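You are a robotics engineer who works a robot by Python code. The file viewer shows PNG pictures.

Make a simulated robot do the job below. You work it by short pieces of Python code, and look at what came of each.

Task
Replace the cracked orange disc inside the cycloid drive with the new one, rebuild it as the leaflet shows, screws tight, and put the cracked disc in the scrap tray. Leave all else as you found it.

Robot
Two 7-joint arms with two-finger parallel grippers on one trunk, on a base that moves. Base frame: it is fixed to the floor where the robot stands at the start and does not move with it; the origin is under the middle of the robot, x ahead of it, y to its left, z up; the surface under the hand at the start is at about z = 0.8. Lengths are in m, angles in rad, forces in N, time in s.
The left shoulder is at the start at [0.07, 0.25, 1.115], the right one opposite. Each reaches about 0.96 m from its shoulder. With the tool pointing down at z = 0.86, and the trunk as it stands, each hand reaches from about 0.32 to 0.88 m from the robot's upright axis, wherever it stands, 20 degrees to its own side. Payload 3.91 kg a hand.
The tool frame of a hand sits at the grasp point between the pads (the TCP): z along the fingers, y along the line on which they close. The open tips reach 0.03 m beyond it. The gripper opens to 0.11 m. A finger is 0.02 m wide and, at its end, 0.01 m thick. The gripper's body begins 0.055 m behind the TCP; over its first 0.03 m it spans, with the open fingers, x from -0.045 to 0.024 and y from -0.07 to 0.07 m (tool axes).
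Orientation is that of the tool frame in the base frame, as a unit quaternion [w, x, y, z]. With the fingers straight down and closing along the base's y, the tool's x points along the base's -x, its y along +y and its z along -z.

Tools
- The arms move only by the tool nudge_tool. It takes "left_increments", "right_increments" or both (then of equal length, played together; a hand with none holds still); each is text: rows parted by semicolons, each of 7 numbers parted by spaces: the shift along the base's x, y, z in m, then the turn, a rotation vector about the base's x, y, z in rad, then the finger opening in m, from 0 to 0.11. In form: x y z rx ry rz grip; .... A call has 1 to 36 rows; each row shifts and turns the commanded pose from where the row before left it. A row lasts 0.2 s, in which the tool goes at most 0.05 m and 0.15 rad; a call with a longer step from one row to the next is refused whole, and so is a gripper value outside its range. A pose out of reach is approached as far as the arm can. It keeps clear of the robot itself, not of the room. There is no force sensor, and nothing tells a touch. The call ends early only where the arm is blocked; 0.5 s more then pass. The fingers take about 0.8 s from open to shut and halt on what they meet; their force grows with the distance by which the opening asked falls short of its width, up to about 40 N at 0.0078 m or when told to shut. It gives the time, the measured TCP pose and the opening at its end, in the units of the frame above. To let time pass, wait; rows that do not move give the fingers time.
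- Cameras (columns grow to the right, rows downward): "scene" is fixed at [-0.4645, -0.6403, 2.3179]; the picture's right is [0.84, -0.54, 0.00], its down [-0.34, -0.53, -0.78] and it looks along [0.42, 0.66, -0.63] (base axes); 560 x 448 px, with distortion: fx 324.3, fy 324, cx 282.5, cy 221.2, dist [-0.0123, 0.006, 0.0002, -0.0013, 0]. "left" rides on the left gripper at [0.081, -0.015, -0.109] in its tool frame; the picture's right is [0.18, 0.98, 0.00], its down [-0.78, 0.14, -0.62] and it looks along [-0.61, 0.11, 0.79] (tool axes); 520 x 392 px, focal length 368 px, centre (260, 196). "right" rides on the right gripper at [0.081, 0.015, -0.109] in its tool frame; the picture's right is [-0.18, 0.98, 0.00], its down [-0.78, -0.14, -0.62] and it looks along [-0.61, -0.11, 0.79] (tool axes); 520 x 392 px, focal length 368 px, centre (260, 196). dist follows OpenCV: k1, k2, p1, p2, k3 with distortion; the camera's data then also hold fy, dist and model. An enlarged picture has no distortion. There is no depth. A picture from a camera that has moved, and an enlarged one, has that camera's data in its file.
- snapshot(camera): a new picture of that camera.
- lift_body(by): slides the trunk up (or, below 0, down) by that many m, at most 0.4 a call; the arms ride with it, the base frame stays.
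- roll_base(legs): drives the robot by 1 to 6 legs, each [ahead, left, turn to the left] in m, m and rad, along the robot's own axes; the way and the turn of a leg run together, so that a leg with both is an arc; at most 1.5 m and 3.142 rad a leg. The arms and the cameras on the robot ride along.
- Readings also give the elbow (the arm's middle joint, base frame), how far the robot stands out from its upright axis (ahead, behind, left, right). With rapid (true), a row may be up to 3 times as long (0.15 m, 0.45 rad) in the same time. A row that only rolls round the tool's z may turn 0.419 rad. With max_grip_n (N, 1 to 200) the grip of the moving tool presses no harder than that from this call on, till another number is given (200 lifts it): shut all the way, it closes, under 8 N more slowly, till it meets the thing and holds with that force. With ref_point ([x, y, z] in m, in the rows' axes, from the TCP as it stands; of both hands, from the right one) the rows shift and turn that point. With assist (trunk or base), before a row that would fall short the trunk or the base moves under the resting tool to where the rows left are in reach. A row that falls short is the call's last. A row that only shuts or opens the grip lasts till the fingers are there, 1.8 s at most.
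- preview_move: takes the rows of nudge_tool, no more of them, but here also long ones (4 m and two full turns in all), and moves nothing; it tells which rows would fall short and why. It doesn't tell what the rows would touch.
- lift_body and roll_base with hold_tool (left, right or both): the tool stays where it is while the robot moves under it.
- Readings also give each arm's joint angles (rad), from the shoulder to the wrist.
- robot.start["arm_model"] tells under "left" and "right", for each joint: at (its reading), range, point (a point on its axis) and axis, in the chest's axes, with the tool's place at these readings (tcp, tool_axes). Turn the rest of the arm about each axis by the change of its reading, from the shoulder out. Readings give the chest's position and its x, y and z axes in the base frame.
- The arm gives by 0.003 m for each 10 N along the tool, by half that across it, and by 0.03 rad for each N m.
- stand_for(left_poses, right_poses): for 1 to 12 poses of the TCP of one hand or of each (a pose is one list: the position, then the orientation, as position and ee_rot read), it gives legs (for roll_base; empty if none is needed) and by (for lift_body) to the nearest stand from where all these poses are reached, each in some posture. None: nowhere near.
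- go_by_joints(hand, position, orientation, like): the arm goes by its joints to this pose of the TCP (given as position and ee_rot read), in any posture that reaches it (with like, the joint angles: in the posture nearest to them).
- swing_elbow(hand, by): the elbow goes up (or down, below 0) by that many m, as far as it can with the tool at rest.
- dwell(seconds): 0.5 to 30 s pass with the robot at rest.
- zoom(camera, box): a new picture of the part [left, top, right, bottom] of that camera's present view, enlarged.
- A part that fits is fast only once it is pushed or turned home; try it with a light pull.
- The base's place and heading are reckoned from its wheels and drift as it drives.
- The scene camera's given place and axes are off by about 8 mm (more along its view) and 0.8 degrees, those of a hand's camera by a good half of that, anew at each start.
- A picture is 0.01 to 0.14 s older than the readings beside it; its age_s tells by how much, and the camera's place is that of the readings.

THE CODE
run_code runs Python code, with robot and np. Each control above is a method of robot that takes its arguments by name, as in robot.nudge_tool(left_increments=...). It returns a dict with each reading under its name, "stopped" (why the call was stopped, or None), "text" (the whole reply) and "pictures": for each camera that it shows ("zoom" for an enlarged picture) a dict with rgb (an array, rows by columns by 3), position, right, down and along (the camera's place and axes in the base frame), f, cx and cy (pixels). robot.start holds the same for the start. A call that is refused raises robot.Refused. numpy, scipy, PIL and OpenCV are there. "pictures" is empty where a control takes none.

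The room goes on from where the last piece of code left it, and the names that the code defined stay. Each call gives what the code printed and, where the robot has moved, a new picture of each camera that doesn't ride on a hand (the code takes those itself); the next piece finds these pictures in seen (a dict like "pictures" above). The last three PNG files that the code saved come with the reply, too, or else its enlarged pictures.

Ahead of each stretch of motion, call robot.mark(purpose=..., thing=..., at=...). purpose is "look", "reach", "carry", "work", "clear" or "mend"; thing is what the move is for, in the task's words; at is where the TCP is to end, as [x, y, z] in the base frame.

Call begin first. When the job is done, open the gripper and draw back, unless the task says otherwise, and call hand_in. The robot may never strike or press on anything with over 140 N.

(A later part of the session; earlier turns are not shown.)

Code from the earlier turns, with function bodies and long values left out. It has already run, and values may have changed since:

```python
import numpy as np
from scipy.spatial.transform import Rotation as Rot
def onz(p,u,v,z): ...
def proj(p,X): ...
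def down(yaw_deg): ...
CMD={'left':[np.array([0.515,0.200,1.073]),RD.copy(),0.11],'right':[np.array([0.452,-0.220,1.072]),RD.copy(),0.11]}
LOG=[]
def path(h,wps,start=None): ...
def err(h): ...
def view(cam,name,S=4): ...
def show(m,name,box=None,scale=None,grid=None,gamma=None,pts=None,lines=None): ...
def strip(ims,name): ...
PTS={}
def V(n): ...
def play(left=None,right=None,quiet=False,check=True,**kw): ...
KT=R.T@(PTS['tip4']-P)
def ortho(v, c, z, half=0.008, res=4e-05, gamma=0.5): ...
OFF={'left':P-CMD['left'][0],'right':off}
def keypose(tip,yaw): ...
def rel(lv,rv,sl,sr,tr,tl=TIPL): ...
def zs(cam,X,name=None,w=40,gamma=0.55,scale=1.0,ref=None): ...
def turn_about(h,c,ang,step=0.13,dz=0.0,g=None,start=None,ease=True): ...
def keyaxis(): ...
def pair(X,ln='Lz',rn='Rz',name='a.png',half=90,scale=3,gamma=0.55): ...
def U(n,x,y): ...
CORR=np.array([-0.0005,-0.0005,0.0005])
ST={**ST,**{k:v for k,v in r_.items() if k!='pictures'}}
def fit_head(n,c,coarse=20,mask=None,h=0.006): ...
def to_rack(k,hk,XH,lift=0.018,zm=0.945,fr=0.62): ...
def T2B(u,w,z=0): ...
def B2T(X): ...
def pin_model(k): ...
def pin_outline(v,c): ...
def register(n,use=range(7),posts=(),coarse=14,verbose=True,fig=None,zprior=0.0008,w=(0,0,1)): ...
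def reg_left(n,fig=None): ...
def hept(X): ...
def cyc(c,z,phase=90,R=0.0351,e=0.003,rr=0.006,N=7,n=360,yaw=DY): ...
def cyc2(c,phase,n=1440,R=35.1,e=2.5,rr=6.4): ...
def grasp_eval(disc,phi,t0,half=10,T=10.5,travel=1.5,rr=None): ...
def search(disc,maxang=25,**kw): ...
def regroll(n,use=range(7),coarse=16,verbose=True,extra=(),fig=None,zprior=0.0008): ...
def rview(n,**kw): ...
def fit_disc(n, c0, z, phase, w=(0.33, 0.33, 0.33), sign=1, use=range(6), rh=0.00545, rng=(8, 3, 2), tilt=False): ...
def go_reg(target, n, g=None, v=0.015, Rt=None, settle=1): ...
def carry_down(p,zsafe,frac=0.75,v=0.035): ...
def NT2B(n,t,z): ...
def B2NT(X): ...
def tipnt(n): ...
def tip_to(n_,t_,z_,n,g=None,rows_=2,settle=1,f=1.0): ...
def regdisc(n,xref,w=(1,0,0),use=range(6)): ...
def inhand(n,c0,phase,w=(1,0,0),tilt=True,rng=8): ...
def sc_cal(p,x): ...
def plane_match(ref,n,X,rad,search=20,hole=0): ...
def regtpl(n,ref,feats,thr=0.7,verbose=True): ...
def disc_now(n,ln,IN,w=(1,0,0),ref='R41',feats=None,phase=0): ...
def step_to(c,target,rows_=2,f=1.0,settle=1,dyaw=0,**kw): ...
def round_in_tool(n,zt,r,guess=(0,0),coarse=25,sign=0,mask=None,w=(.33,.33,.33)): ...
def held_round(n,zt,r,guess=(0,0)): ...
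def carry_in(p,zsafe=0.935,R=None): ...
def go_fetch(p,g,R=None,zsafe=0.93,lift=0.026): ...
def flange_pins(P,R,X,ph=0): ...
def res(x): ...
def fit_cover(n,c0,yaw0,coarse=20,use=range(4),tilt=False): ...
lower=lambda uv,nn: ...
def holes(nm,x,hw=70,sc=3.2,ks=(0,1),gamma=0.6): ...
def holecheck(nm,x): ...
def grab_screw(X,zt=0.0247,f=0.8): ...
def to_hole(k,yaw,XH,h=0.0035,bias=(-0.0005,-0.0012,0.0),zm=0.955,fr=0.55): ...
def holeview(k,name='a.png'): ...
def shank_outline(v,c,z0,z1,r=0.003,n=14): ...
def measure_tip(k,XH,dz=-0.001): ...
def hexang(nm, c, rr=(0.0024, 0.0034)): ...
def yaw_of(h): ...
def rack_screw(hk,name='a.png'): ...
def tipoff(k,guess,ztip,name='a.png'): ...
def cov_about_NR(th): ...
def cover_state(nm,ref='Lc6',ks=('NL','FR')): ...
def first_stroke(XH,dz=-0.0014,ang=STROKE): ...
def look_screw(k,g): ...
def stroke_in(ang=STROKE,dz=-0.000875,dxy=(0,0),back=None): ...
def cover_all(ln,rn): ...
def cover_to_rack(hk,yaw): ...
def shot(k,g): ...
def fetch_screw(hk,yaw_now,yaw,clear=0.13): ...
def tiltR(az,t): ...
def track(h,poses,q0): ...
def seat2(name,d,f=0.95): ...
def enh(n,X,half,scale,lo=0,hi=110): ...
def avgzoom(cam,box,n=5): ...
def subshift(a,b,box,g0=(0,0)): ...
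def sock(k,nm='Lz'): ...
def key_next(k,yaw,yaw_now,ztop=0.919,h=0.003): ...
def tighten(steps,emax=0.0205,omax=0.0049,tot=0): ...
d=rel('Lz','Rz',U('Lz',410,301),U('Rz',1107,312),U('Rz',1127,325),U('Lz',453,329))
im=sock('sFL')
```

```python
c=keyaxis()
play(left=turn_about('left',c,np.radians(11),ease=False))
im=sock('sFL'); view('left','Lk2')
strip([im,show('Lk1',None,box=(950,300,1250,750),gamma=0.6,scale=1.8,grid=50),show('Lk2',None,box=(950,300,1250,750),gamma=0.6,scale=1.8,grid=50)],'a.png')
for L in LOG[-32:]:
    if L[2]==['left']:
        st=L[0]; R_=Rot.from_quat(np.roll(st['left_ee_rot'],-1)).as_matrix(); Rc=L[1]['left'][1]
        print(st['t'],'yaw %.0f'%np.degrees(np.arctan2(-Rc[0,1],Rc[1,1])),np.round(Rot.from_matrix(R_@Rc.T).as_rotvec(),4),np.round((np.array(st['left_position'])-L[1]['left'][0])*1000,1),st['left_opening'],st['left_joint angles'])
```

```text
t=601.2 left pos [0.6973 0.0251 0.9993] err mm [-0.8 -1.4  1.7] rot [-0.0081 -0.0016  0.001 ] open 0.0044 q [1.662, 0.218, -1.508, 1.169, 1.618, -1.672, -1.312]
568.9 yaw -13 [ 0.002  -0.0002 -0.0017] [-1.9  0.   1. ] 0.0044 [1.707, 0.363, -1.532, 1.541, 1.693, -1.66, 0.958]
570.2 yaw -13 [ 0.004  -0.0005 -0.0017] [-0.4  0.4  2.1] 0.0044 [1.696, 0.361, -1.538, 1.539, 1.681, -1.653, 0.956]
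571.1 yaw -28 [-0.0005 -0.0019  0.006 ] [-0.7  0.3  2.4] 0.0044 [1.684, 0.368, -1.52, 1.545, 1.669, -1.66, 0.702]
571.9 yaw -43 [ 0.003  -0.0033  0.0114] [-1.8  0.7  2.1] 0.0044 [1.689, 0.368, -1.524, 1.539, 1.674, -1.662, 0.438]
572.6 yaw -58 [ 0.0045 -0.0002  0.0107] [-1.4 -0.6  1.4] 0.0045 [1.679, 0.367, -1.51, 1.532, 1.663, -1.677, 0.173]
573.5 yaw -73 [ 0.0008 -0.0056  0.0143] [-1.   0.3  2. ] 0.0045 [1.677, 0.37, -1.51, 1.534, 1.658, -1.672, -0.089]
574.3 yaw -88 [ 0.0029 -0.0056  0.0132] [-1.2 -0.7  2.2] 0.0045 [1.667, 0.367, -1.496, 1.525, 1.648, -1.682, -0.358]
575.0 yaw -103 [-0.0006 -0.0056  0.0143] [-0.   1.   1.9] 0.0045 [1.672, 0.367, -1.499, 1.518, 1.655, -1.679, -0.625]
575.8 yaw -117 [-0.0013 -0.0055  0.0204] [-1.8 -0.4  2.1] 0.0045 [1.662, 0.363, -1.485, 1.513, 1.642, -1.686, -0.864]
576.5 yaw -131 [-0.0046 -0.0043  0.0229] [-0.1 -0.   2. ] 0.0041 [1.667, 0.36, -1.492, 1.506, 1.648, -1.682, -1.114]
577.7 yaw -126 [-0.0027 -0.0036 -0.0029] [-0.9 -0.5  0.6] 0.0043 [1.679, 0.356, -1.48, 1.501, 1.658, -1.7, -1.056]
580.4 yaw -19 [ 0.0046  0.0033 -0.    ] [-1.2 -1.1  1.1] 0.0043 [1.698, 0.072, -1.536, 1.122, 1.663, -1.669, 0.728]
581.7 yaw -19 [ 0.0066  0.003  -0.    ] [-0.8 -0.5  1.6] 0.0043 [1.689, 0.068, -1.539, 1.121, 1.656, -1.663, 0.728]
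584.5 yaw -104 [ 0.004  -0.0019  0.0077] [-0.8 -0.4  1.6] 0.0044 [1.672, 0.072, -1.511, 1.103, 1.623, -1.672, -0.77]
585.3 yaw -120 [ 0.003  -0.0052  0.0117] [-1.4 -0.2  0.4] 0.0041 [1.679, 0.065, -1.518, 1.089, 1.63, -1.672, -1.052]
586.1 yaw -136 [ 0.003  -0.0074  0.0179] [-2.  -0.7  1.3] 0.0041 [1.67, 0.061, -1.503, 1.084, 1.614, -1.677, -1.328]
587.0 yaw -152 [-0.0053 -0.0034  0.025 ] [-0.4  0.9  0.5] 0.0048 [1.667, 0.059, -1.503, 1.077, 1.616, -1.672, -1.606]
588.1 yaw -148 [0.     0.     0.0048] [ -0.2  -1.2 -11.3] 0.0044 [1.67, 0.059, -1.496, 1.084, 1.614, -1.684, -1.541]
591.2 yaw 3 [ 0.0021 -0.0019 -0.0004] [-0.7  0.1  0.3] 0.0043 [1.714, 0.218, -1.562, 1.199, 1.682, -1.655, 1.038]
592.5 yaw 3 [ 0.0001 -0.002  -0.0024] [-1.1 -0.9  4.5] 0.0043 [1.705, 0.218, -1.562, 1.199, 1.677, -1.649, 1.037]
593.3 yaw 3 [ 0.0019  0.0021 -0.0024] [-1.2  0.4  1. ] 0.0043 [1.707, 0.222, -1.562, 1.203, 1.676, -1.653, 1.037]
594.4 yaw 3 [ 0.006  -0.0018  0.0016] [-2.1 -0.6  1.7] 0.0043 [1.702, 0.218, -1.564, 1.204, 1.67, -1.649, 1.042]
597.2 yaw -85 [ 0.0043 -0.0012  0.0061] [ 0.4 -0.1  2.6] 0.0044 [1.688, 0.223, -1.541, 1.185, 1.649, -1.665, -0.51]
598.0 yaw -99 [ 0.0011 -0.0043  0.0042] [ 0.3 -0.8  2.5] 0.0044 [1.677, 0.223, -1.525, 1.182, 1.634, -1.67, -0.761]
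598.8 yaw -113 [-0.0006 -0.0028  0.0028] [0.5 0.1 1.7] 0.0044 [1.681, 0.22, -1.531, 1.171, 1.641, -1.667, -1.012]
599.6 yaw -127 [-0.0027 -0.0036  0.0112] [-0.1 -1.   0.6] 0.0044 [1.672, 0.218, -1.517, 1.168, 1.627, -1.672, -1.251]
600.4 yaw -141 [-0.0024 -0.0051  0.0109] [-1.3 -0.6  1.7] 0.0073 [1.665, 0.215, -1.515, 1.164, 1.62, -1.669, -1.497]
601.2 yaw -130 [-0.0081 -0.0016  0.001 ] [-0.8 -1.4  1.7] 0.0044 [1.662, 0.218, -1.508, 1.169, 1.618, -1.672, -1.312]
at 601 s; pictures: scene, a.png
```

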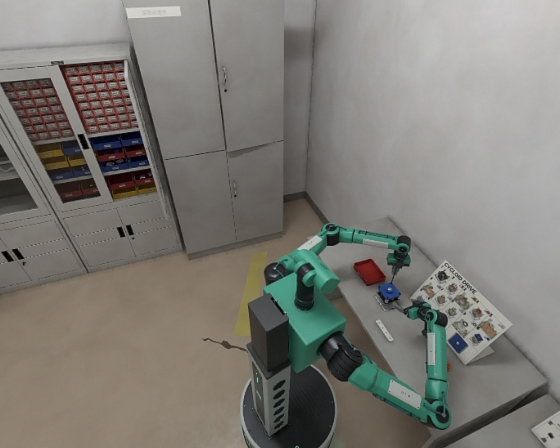

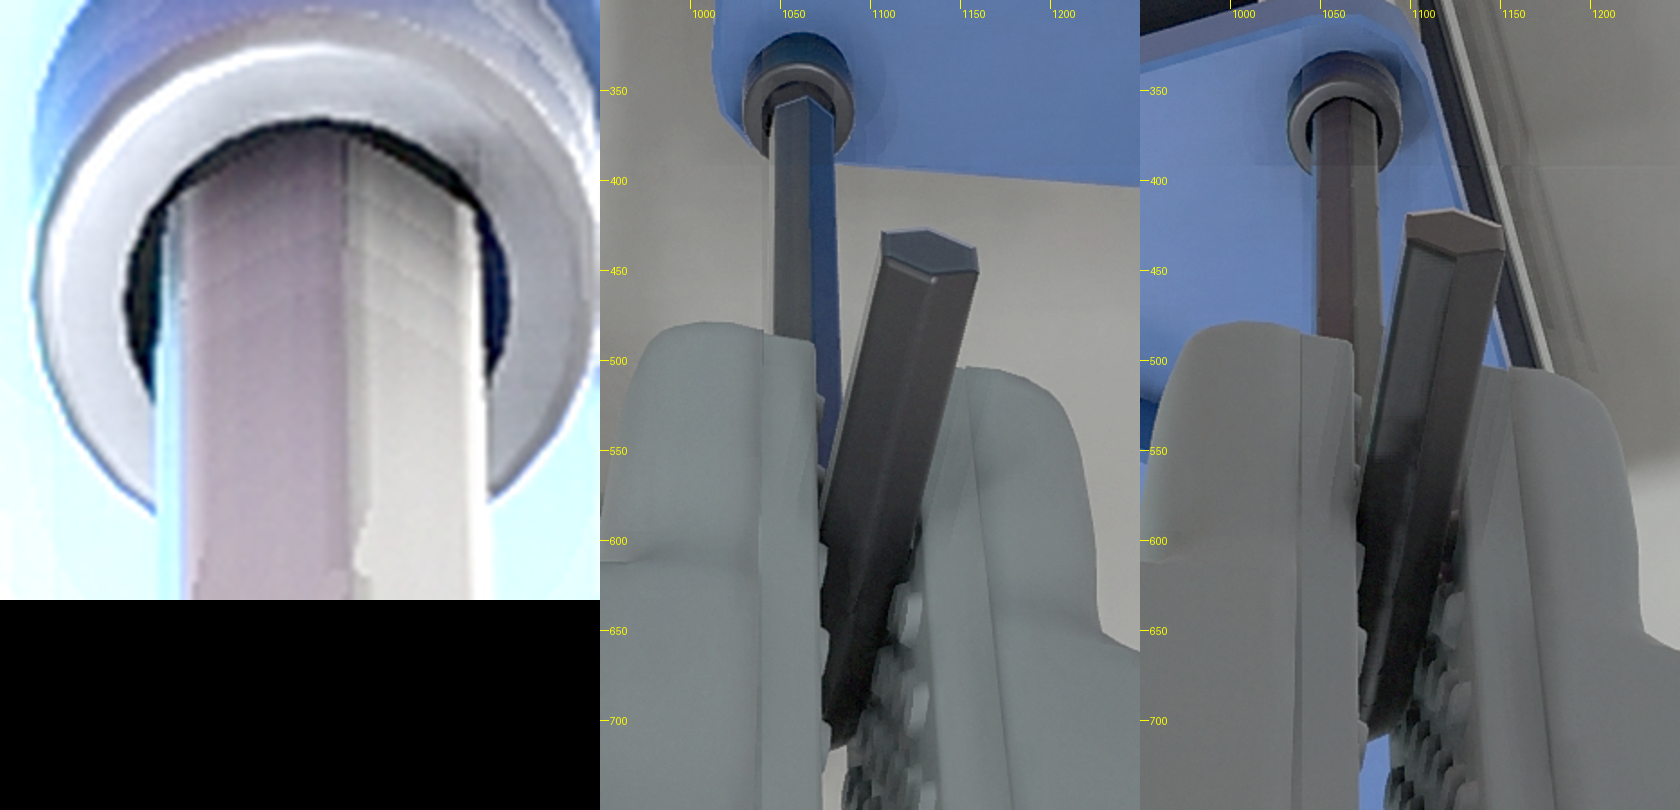

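```python
def key_out(back):
    c=keyaxis()
    robot.mark(purpose='clear',thing='hex key out of the screw',at=list(CMD['left'][0]+[0,0,0.008]))
    a=turn_about('left',c,np.radians(back),ease=False)
    a+=path('left',[dict(d=(0,0,0.003),n=1),dict(d=(0,0,0.004),n=1)],start=a[-1])
    play(left=a,check=False); return err('left')[0][2]
def key_to(k,yaw,ztop=0.919,h=0.002):
    y0=yaw_of('left'); y0=y0-360 if y0>90 else y0
    t0=keyaxis(); p,R=keypose(PTS['s'+k]+[0,0,h]+CORR+[0.0006,0.0002,0],yaw); t1=p+R@KT
    robot.mark(purpose='reach',thing='screw %s with the hex key'%k,at=list(p+OFF['left']))
    n=max(5,int(np.ceil(abs(yaw-y0)/15))+1); wt=np.ones(n); wt[0]=wt[-1]=.5; s=np.cumsum(wt)/wt.sum(); a=[]
    a.append((CMD['left'][0]+[0,0,0.005],CMD['left'][1],0.0)); t0=t0+[0,0,0.005]
    for t in s:
        tip=t0+(t1-t0)*t; z=t0[2]+(t1[2]+0.007-t0[2])*t; tip[2]=z+(ztop-z)*min(1,1.8*np.sin(np.pi*t)); R_=down(y0+(yaw-y0)*t)
        a.append((tip-R_@KT,R_,0.0))
    a+=path('left',[dict(p=p,n=2,ease=False),dict(n=1)],start=a[-1])
    play(left=a,rapid=True)
    pair(PTS['s'+k]+[0,0,0.002],half=80,scale=4.5)
ez=key_out(4); print(ez)
pair(PTS['sFL']+[0,0,0.002],half=80,scale=4.5)
def socket_ortho(k,cam='left'):
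    c=PTS['s'+k]; zs(cam,c,'Lh'); v=V('Lh'); uv,dr,q,p=fit_head('Lh',c,coarse=15); cc=onz(v,*uv,c[2]); return ortho(v,cc,c[2]-0.0003,half=0.006,res=0.00003,gamma=0.45)
ims=[]
for k in ['FR','NL','NR']:
    try: ims.append(socket_ortho(k))
    except Exception as e: print(k,e)
strip(ims,'b.png')
```

```text
t=602.3 left pos [0.6968 0.0261 1.0056] err mm [-0.9 -0.7  1. ] rot [-0.0027  0.0009 -0.0089] open 0.0039 q [1.669, 0.215, -1.501, 1.164, 1.62, -1.686, -1.255]
0.9869202952086376
at 602 s; pictures: scene, a.png, b.png
```

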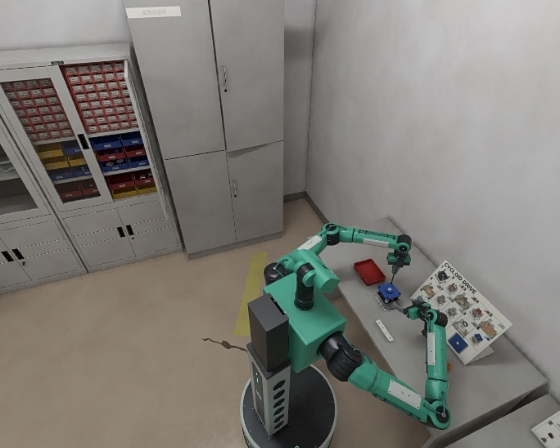

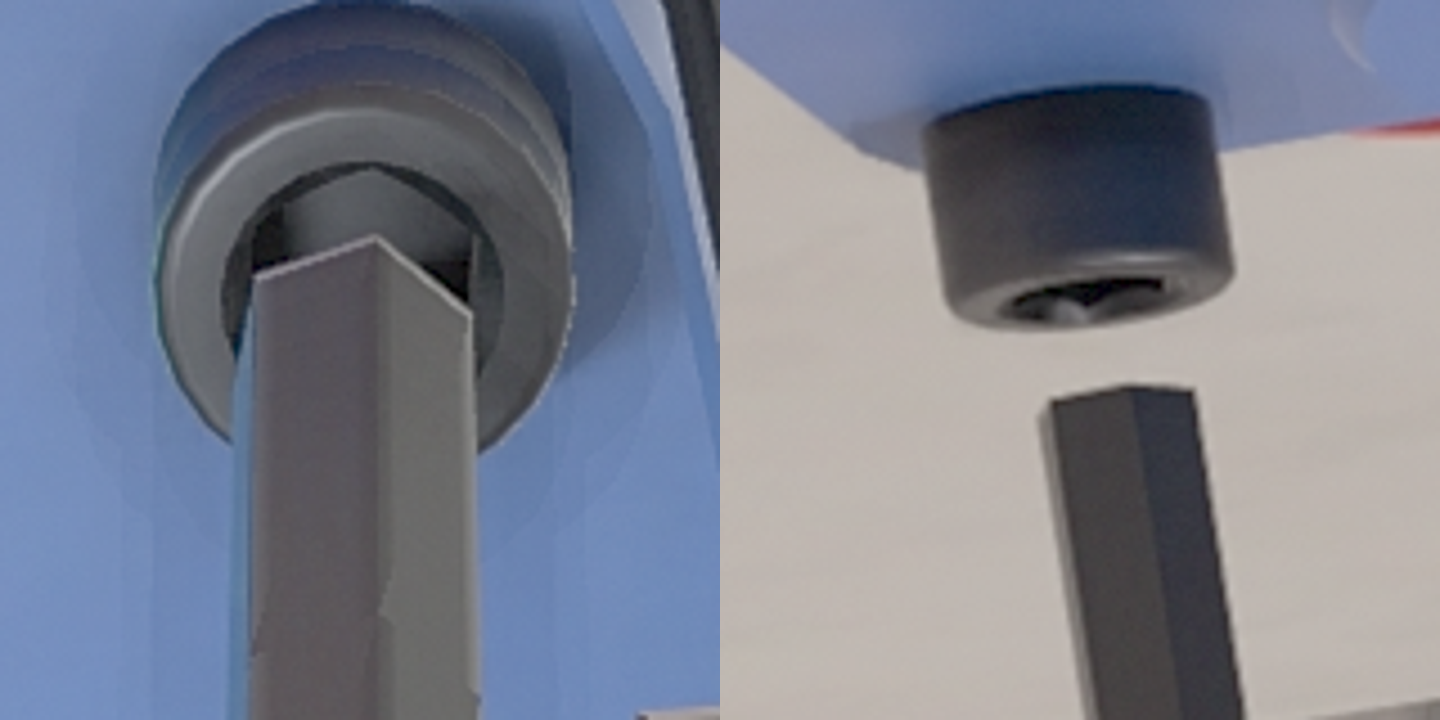

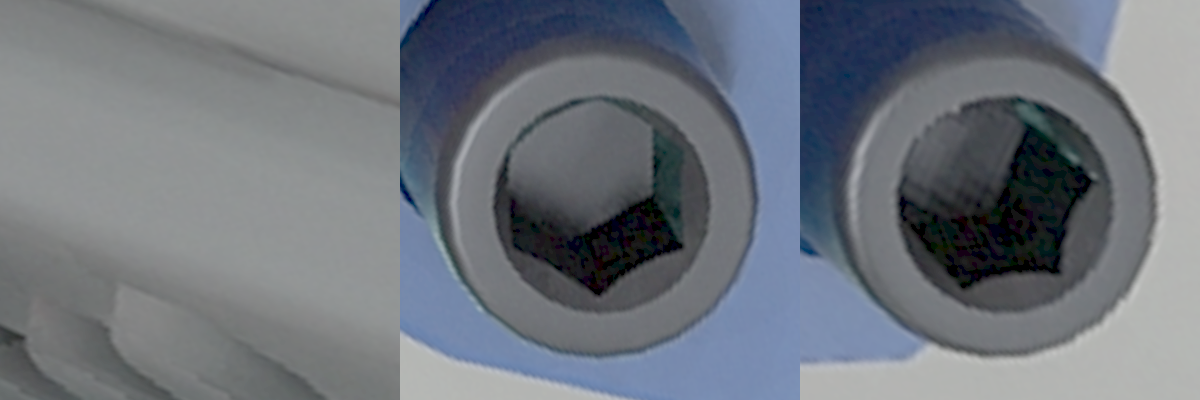

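```python
key_to('NR',-20.0)
view('left','Lk3')
ims=[]
for k in ['FR','NL','FL']:
    try: ims.append(socket_ortho(k))
    except Exception as e: print(k,e)
strip(ims,'b.png')
```

```text
t=605.1 left pos [ 0.5941 -0.035   1.0053] err mm [-0.2  1.7  0.8] rot [ 0.0027  0.0036 -0.0026] open 0.0039 q [1.716, 0.206, -1.55, 1.471, 1.707, -1.635, 0.918]
at 605 s; pictures: scene, a.png, b.png
```

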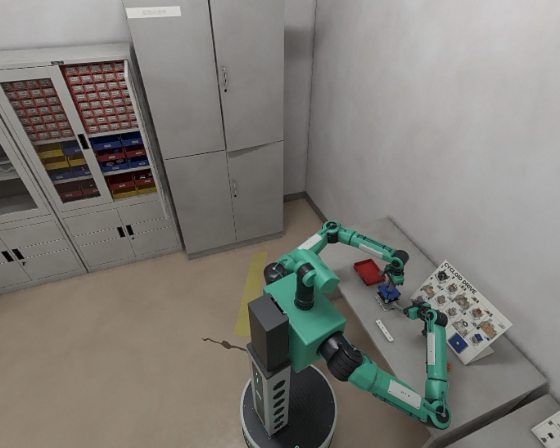

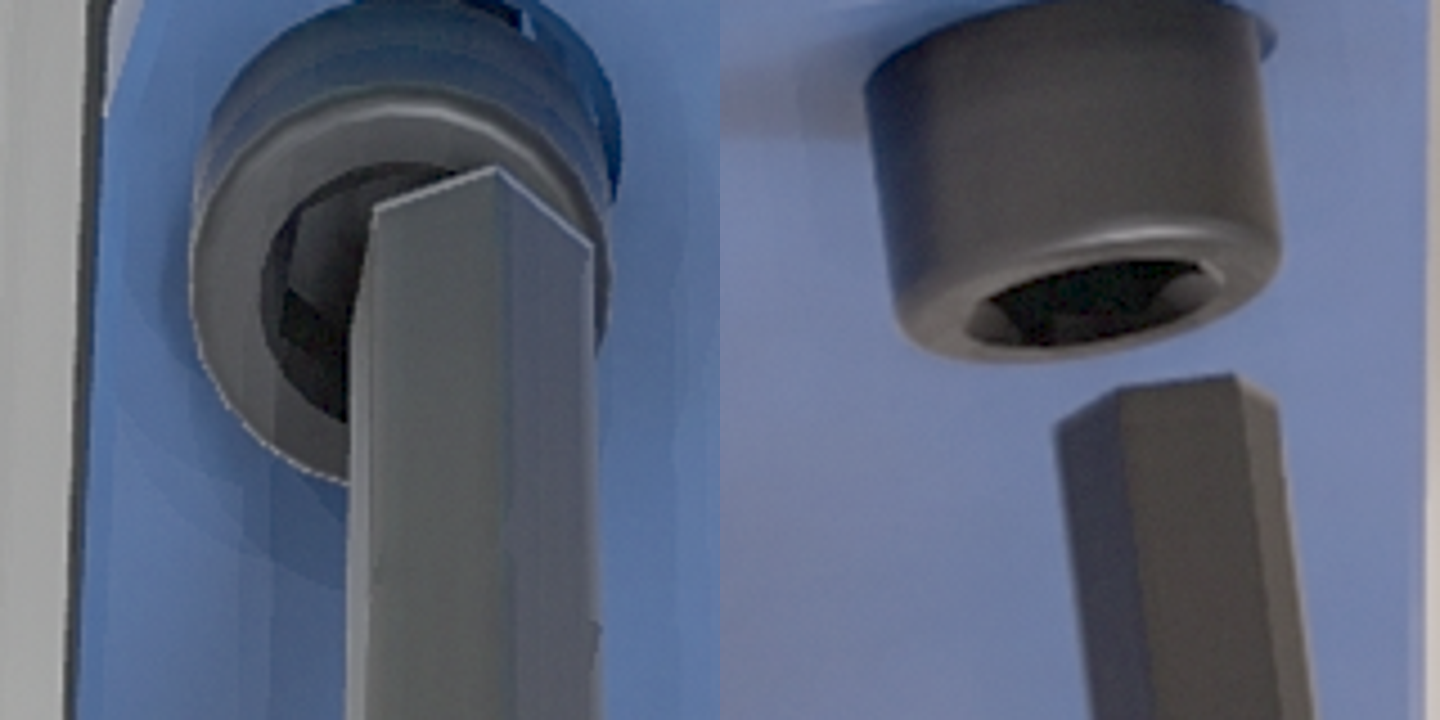

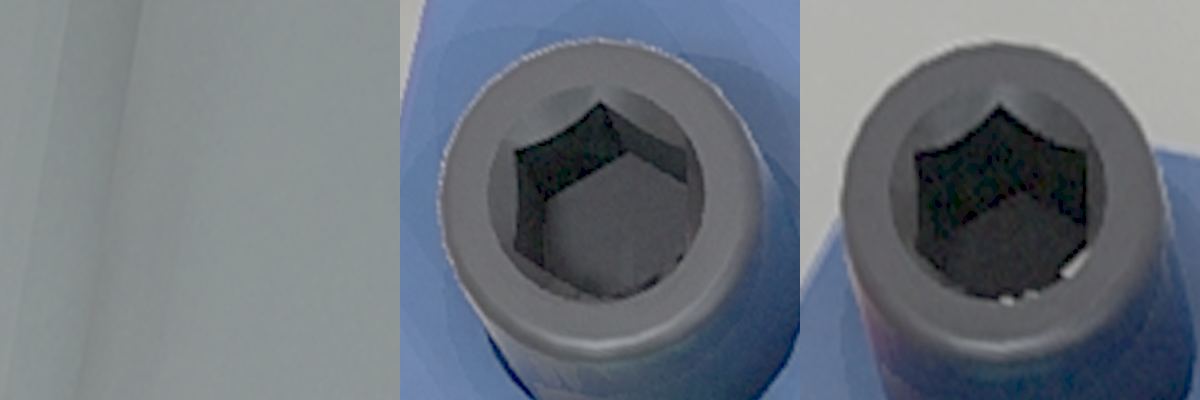

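```python
d=rel('Lz','Rz',U('Lz',401,286),U('Rz',1088,298),U('Rz',1168,410),U('Lz',476,292))
play(left=path('left',[dict(d=(0.65*d[0],0.65*d[1],d[2]+0.0012),n=1),dict(n=1)]))
pair(PTS['sNR']+[0,0,0.002],half=80,scale=4.5)
```

```text
screw [ 0.6001 -0.0385  0.8994] tip [ 0.5992 -0.0366  0.902 ] screw-tip mm [ 0.9559 -1.8638 -2.6574] miss 0.4010422614268126 0.12628449983793344
t=605.7 left pos [ 0.5948 -0.0376  1.0039] err mm [-0.1  0.3  0.8] rot [ 0.0023  0.0016 -0.0049] open 0.0039 q [1.714, 0.201, -1.552, 1.466, 1.705, -1.634, 0.916]
at 606 s; pictures: scene, a.png
```

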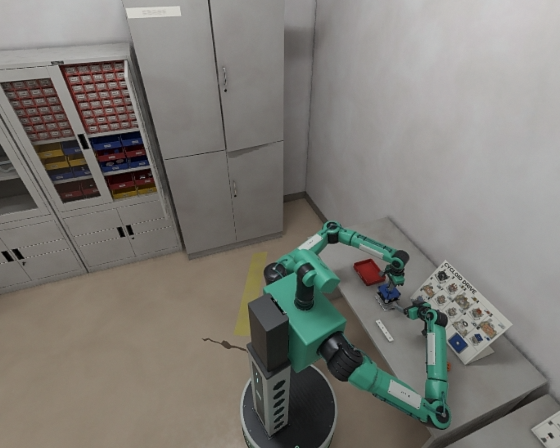

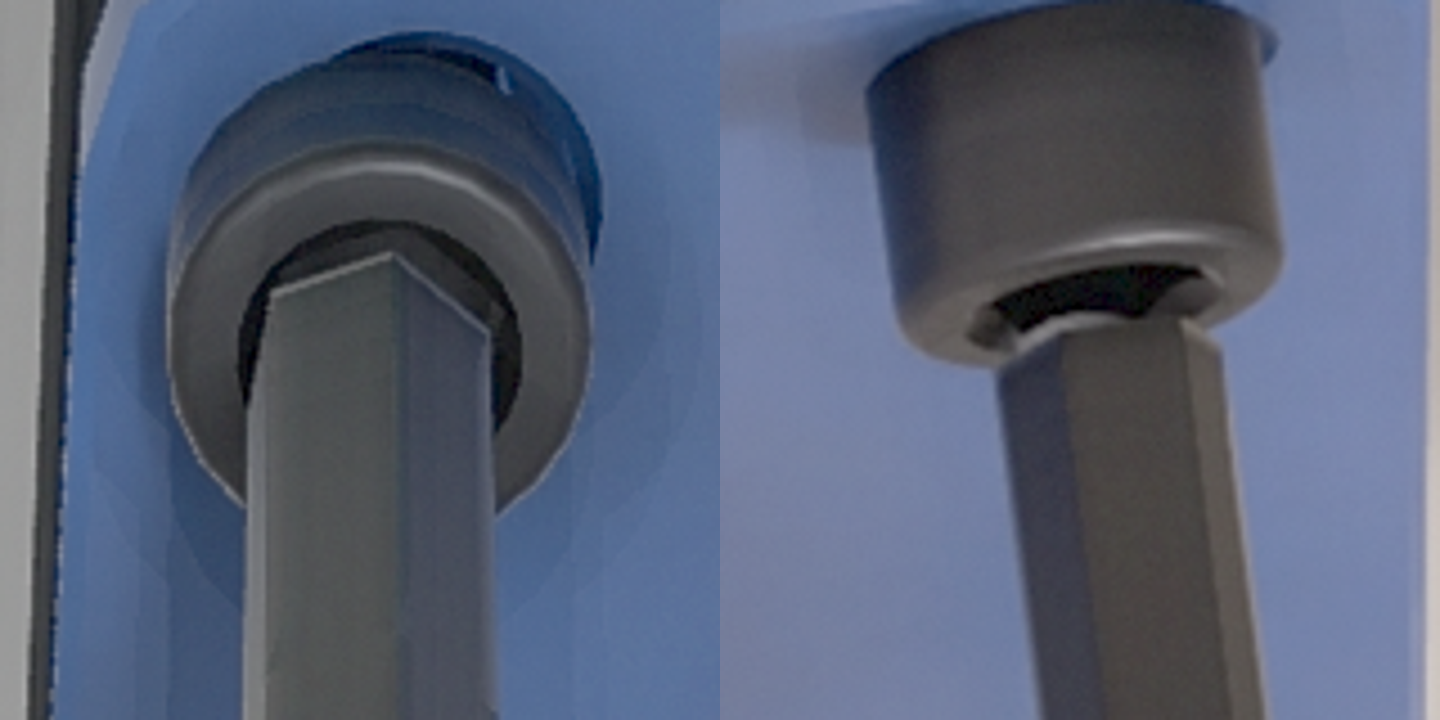

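```python
robot.mark(purpose='work',thing='screw sNR: seat the hex key and tighten',at=list(CMD['left'][0]+[0,0,-0.005]))
play(left=path('left',[dict(d=(0.0001,0.0003,-0.0055),n=3,ease=False),dict(n=1)]))
pair(PTS['sNR']+[0,0,0.002],half=80,scale=4.5,name='b.png')
assert ST['left_position'][2]<1.0003
tot=tighten([100,12,10,8,8,8,8,8,8],emax=0.04,omax=0.0048)
im=sock('sNR'); zs('right',PTS['sNR'],'Rz')
strip([im,show('Rz',None,(160,96,360,296),scale=3,gamma=0.6,grid=0)],'a.png')
```

```text
t=606.6 left pos [ 0.5934 -0.0368  0.9997] err mm [-1.6  0.8  2.1] rot [ 0.002  -0.0003 -0.0049] open 0.0039 q [1.707, 0.202, -1.553, 1.471, 1.696, -1.627, 0.918]
turned 100 t 609.8 err [-1.6  0.3  2. ] [ 0.002  -0.0035  0.0045] open 0.004
turned 112 t 610.6 err [-1.3 -0.3  1.1] [ 0.0016 -0.0037  0.0046] open 0.004
turned 122 t 611.3 err [-0.6 -0.7  1.1] [0.     0.     0.0049] open 0.004
turned 130 t 611.9 err [-1.6  0.6  1.7] [-0.0044  0.0009  0.0066] open 0.004
turned 138 t 612.6 err [-0.7  0.5  1.8] [-0.0027  0.0035  0.0085] open 0.0048
turned 146 t 613.2 err [-2.6  0.4  1.4] [-0.0042  0.0015  0.0083] open 0.0048
turned 154 t 613.8 err [-2.3  0.8  1.2] [-0.0041  0.0018  0.0154] open 0.0048
turned 162 t 614.4 err [-1.8  0.1  1.8] [-0.004   0.0021  0.0129] open 0.0048
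turned 170 t 615.0 err [-2.   0.8  1.8] [-0.0042 -0.0016  0.0204] open 0.0064
at 615 s; pictures: scene, b.png, a.png
```

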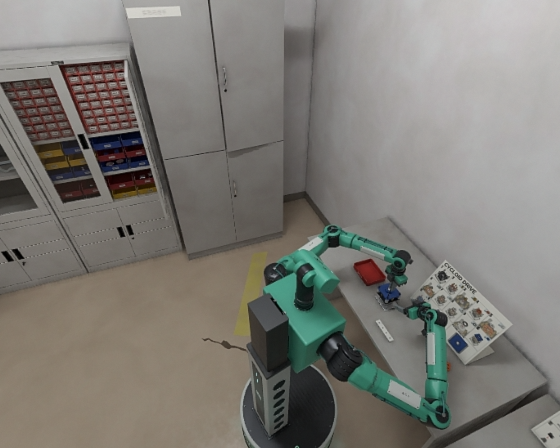

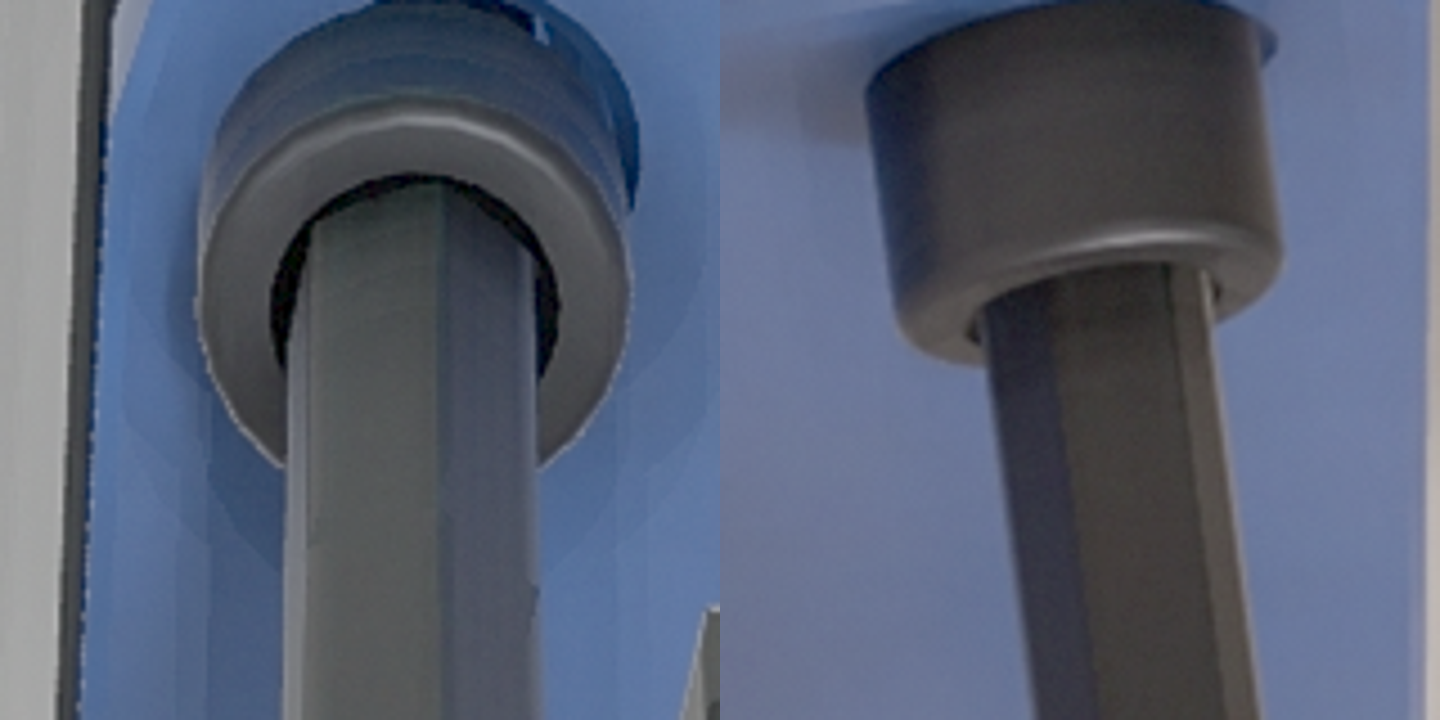

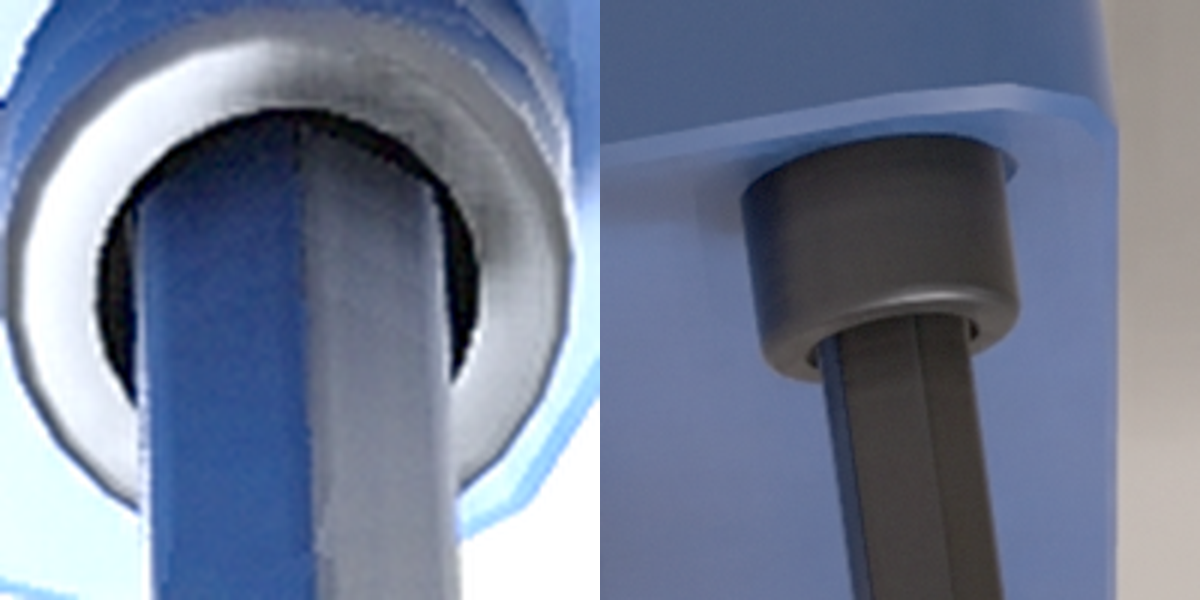

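```python
ez=key_out(11); print(ez, yaw_of('left'))
view('left','Lk4')
ims=[]
for k in ['FR','NL','FL']:
    try:
        print(k,proj(V('Lk4'),PTS['s'+k])); ims.append(socket_ortho(k))
    except Exception as e: print(k,e)
try: ims.append(socket_ortho('FR','right'))
except Exception as e: print(e)
strip(ims,'b.png')
pair(PTS['sNR']+[0,0,0.002],half=80,scale=4.5)
```

```text
t=616.3 left pos [ 0.6077 -0.039   1.0046] err mm [-1.1  0.3  0. ] rot [-0.002  -0.     -0.0095] open 0.0043 q [1.662, 0.183, -1.471, 1.415, 1.639, -1.695, -1.89]
0.024920988760612772 -179.0
FR [1320.8791 -191.4382]
NL [562.7857 150.7868]
FL [ 710.797  -523.5567]
FL Shape of array too small to calculate a numerical gradient, at least (edge_order + 1) elements are required.
at 616 s; pictures: scene, b.png, a.png
```

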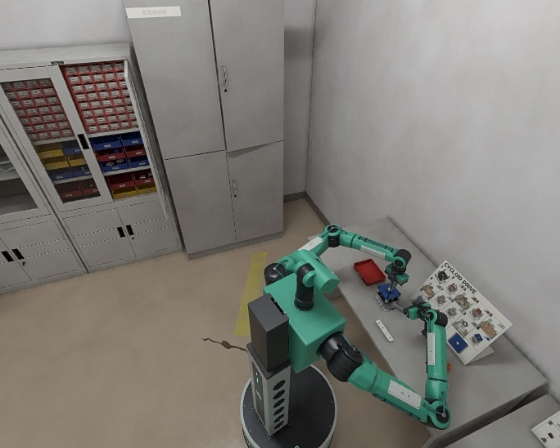

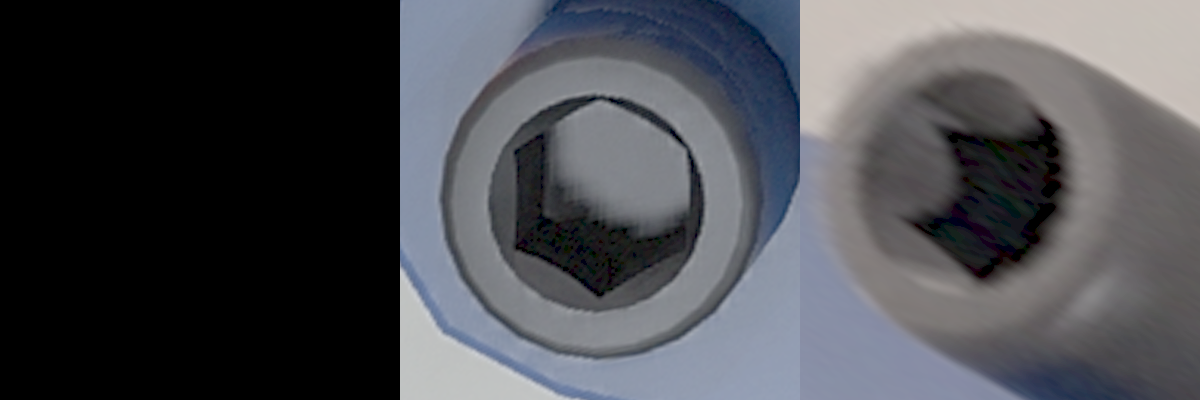

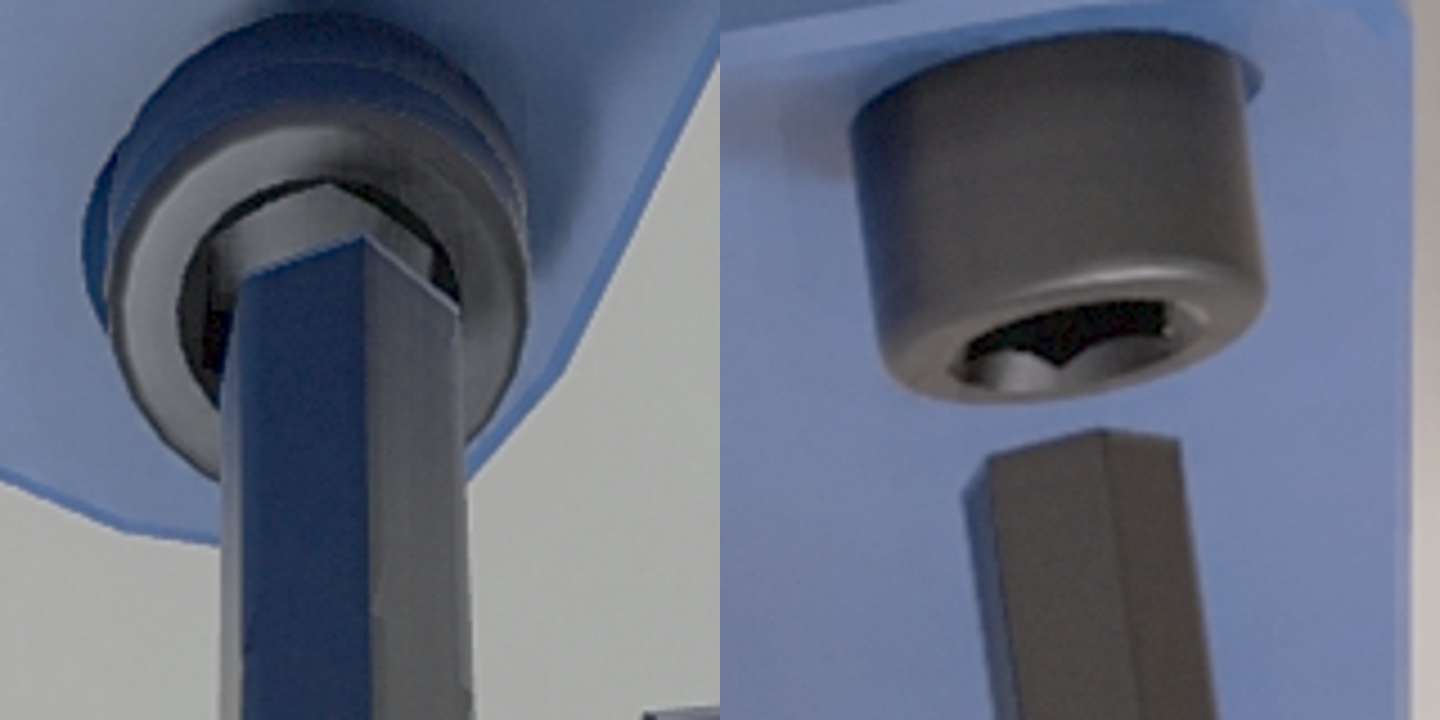

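```python
key_to('FR',-83.0,ztop=0.913,h=0.0018)
```

```text
t=619.1 left pos [ 0.6746 -0.0483  1.0052] err mm [-1.6  0.3  0.8] rot [-0.0002  0.0028 -0.0033] open 0.0043 q [1.696, 0.079, -1.539, 1.115, 1.663, -1.662, -0.408]
at 619 s; pictures: scene, a.png
```

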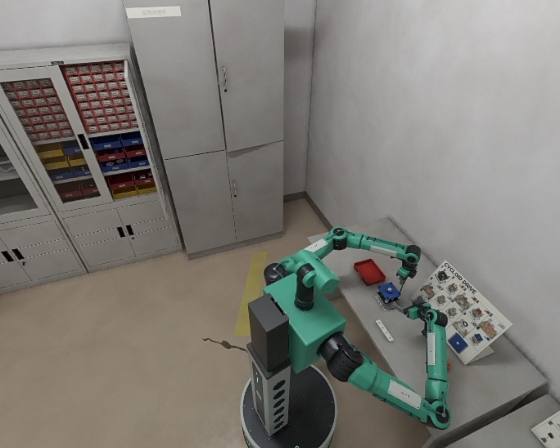

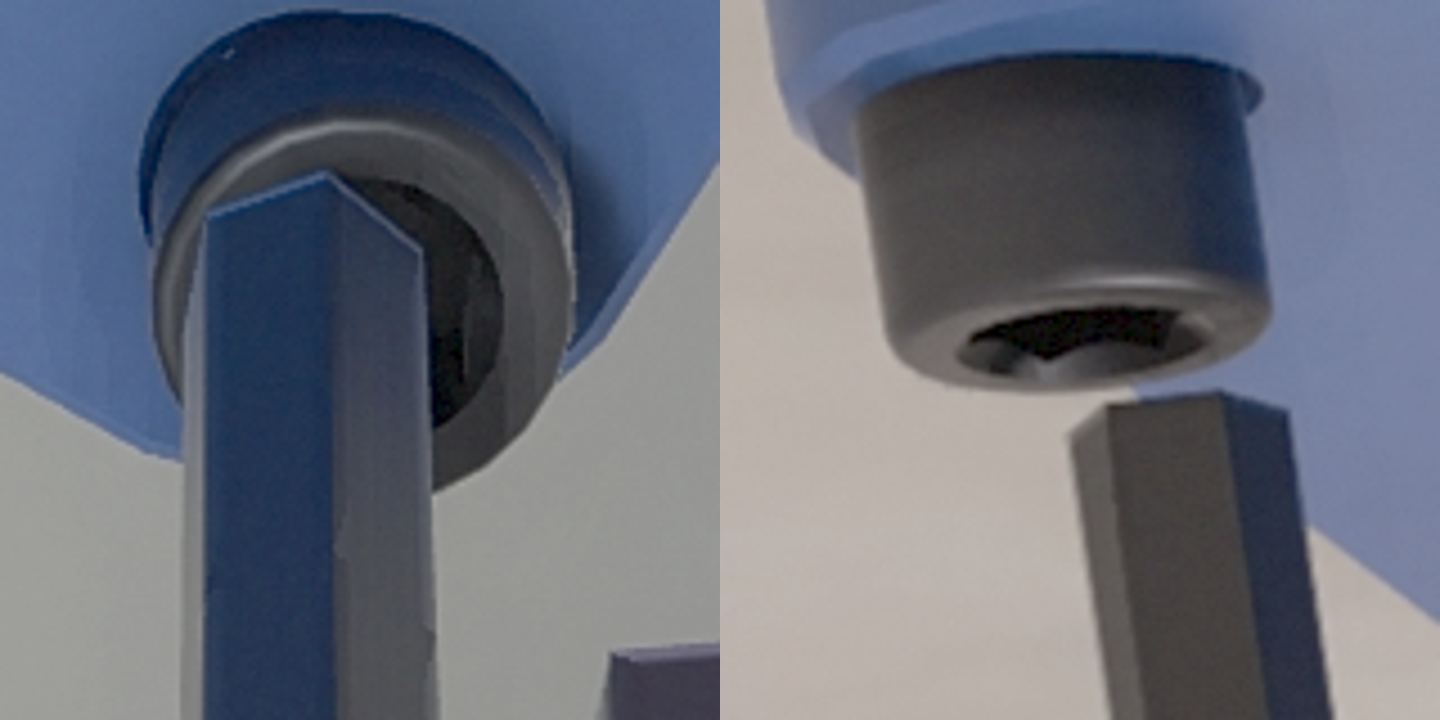

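```python
d=rel('Lz','Rz',U('Lz',364,304),U('Rz',1081,331),U('Rz',1181,423),U('Lz',308,296))
play(left=path('left',[dict(d=(0.7*d[0],0.65*d[1],d[2]+0.0012),n=1),dict(n=1)]))
pair(PTS['sFR']+[0,0,0.002],half=80,scale=4.5)
```

```text
screw [ 0.6769 -0.0555  0.9002] tip [ 0.6752 -0.0546  0.9028] screw-tip mm [ 1.7583 -0.9006 -2.5939] miss 0.3250916424998898 0.1684722458924383
t=619.6 left pos [ 0.6744 -0.0482  1.0034] err mm [-3.   0.9  0.4] rot [-0.0002  0.0028 -0.0033] open 0.0043 q [1.695, 0.073, -1.539, 1.107, 1.662, -1.66, -0.414]
at 620 s; pictures: scene, a.png
```

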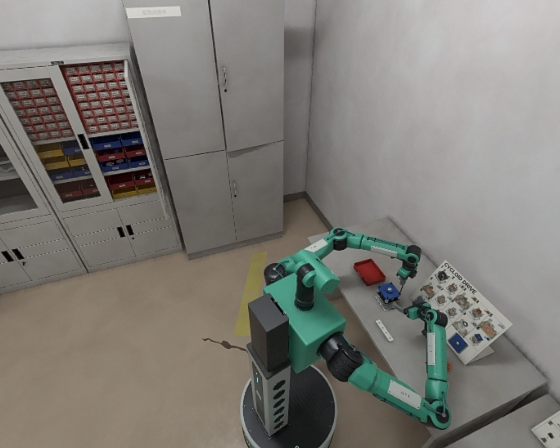

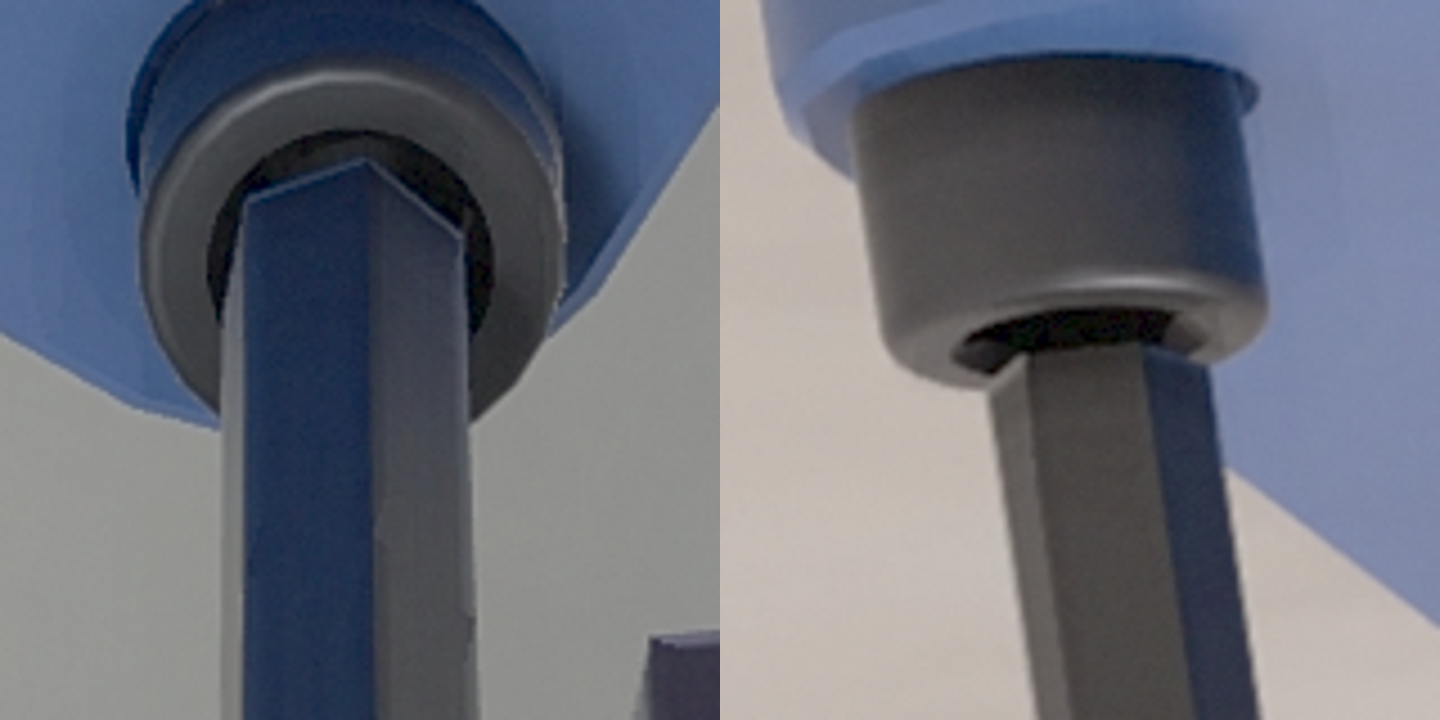

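```python
robot.mark(purpose='work',thing='screw sFR: seat the hex key and tighten',at=list(CMD['left'][0]+[0,0,-0.005]))
play(left=path('left',[dict(d=(0.0002,0.0002,-0.0053),n=3,ease=False),dict(n=1)]))
pair(PTS['sFR']+[0,0,0.002],half=80,scale=4.5,name='b.png')
assert ST['left_position'][2]<1.0003
tot=tighten([15,8,8,8,8,8,8,8],emax=0.04,omax=0.0053)
im=sock('sFR'); zs('right',PTS['sFR'],'Rz')
strip([im,show('Rz',None,(160,96,360,296),scale=3,gamma=0.6,grid=0)],'a.png')
```

```text
t=620.7 left pos [ 0.6758 -0.0488  0.9988] err mm [-1.8  0.1  1.1] rot [-0.0032  0.0055 -0.0033] open 0.0043 q [1.686, 0.073, -1.539, 1.103, 1.658, -1.656, -0.417]
turned 15 t 621.5 err [-1.9  0.2  2.2] [ 0.0051 -0.0089  0.0264] open 0.0062
at 621 s; pictures: scene, b.png, a.png
```

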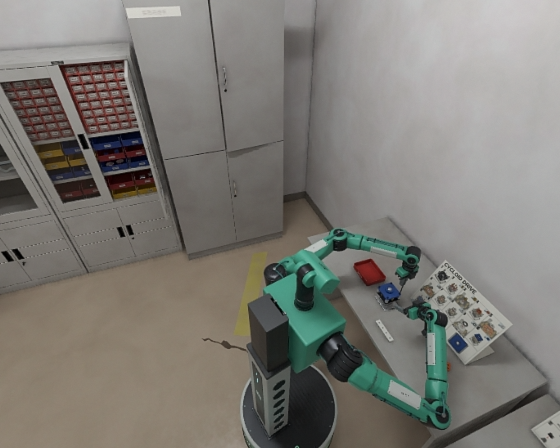

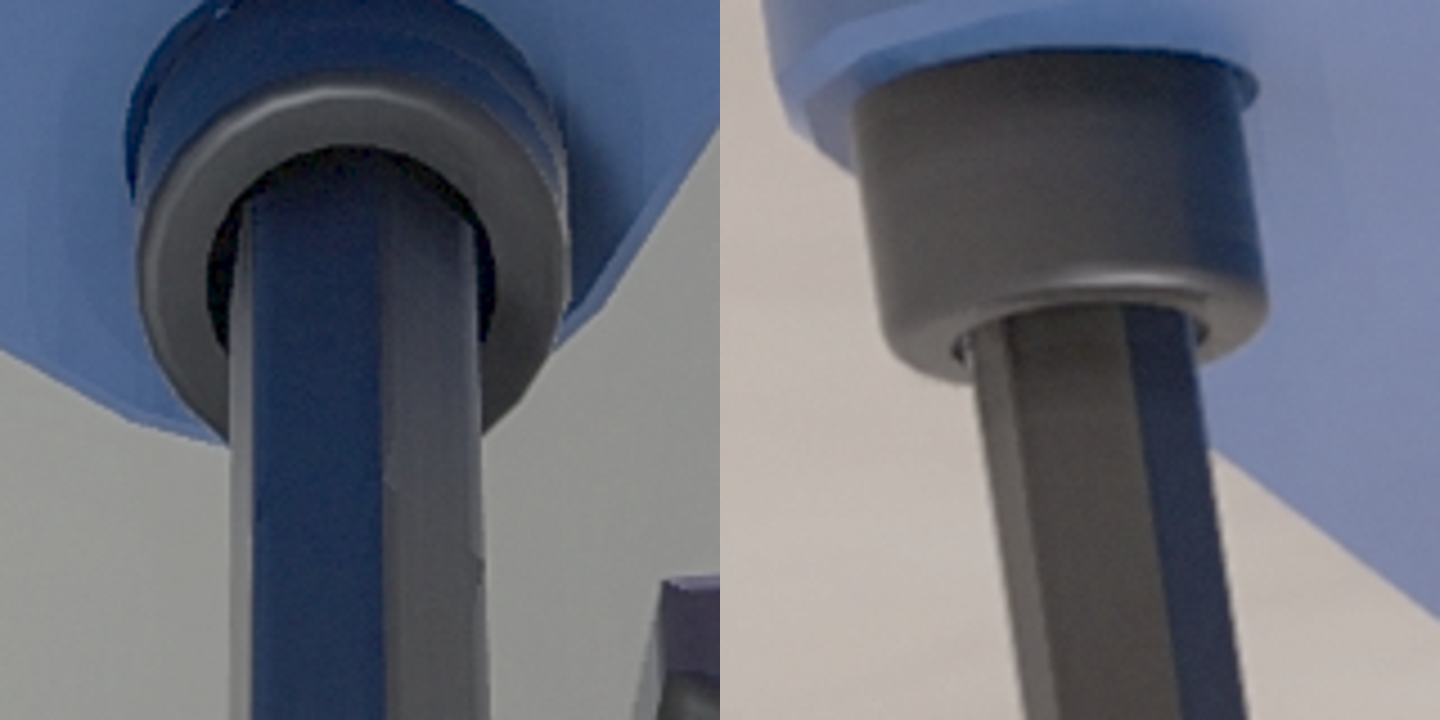

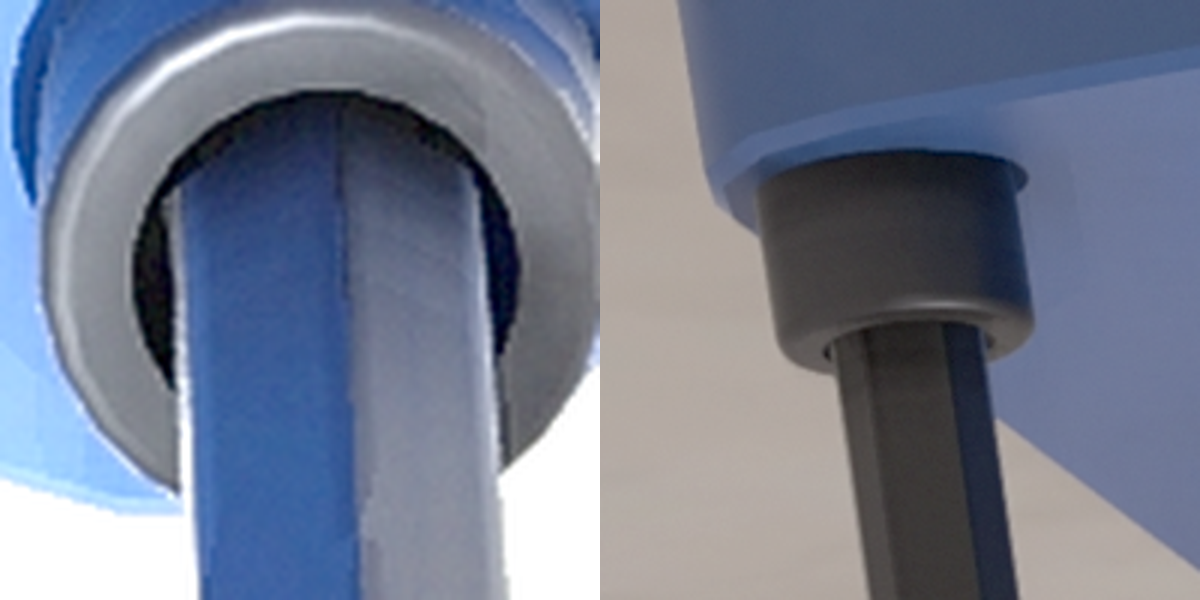

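```python
ez=key_out(12); print(ez, yaw_of('left'))
assert ez>-2.5
key_to('NL',-60.0,ztop=0.919,h=0.0015)
```

```text
t=622.8 left pos [ 0.6779 -0.0494  1.0047] err mm [-0.1 -0.5  0. ] rot [ 0.      0.     -0.0005] open 0.0043 q [1.709, 0.072, -1.546, 1.1, 1.676, -1.66, -0.466]
0.042723958365575854 -86.0
t=624.7 left pos [0.6143 0.0439 1.0034] err mm [ 0.4  0.5 -0.6] rot [0.0027 0.0007 0.0027] open 0.0043 q [1.71, 0.37, -1.539, 1.532, 1.693, -1.656, 0.126]
at 625 s; pictures: scene, a.png
```

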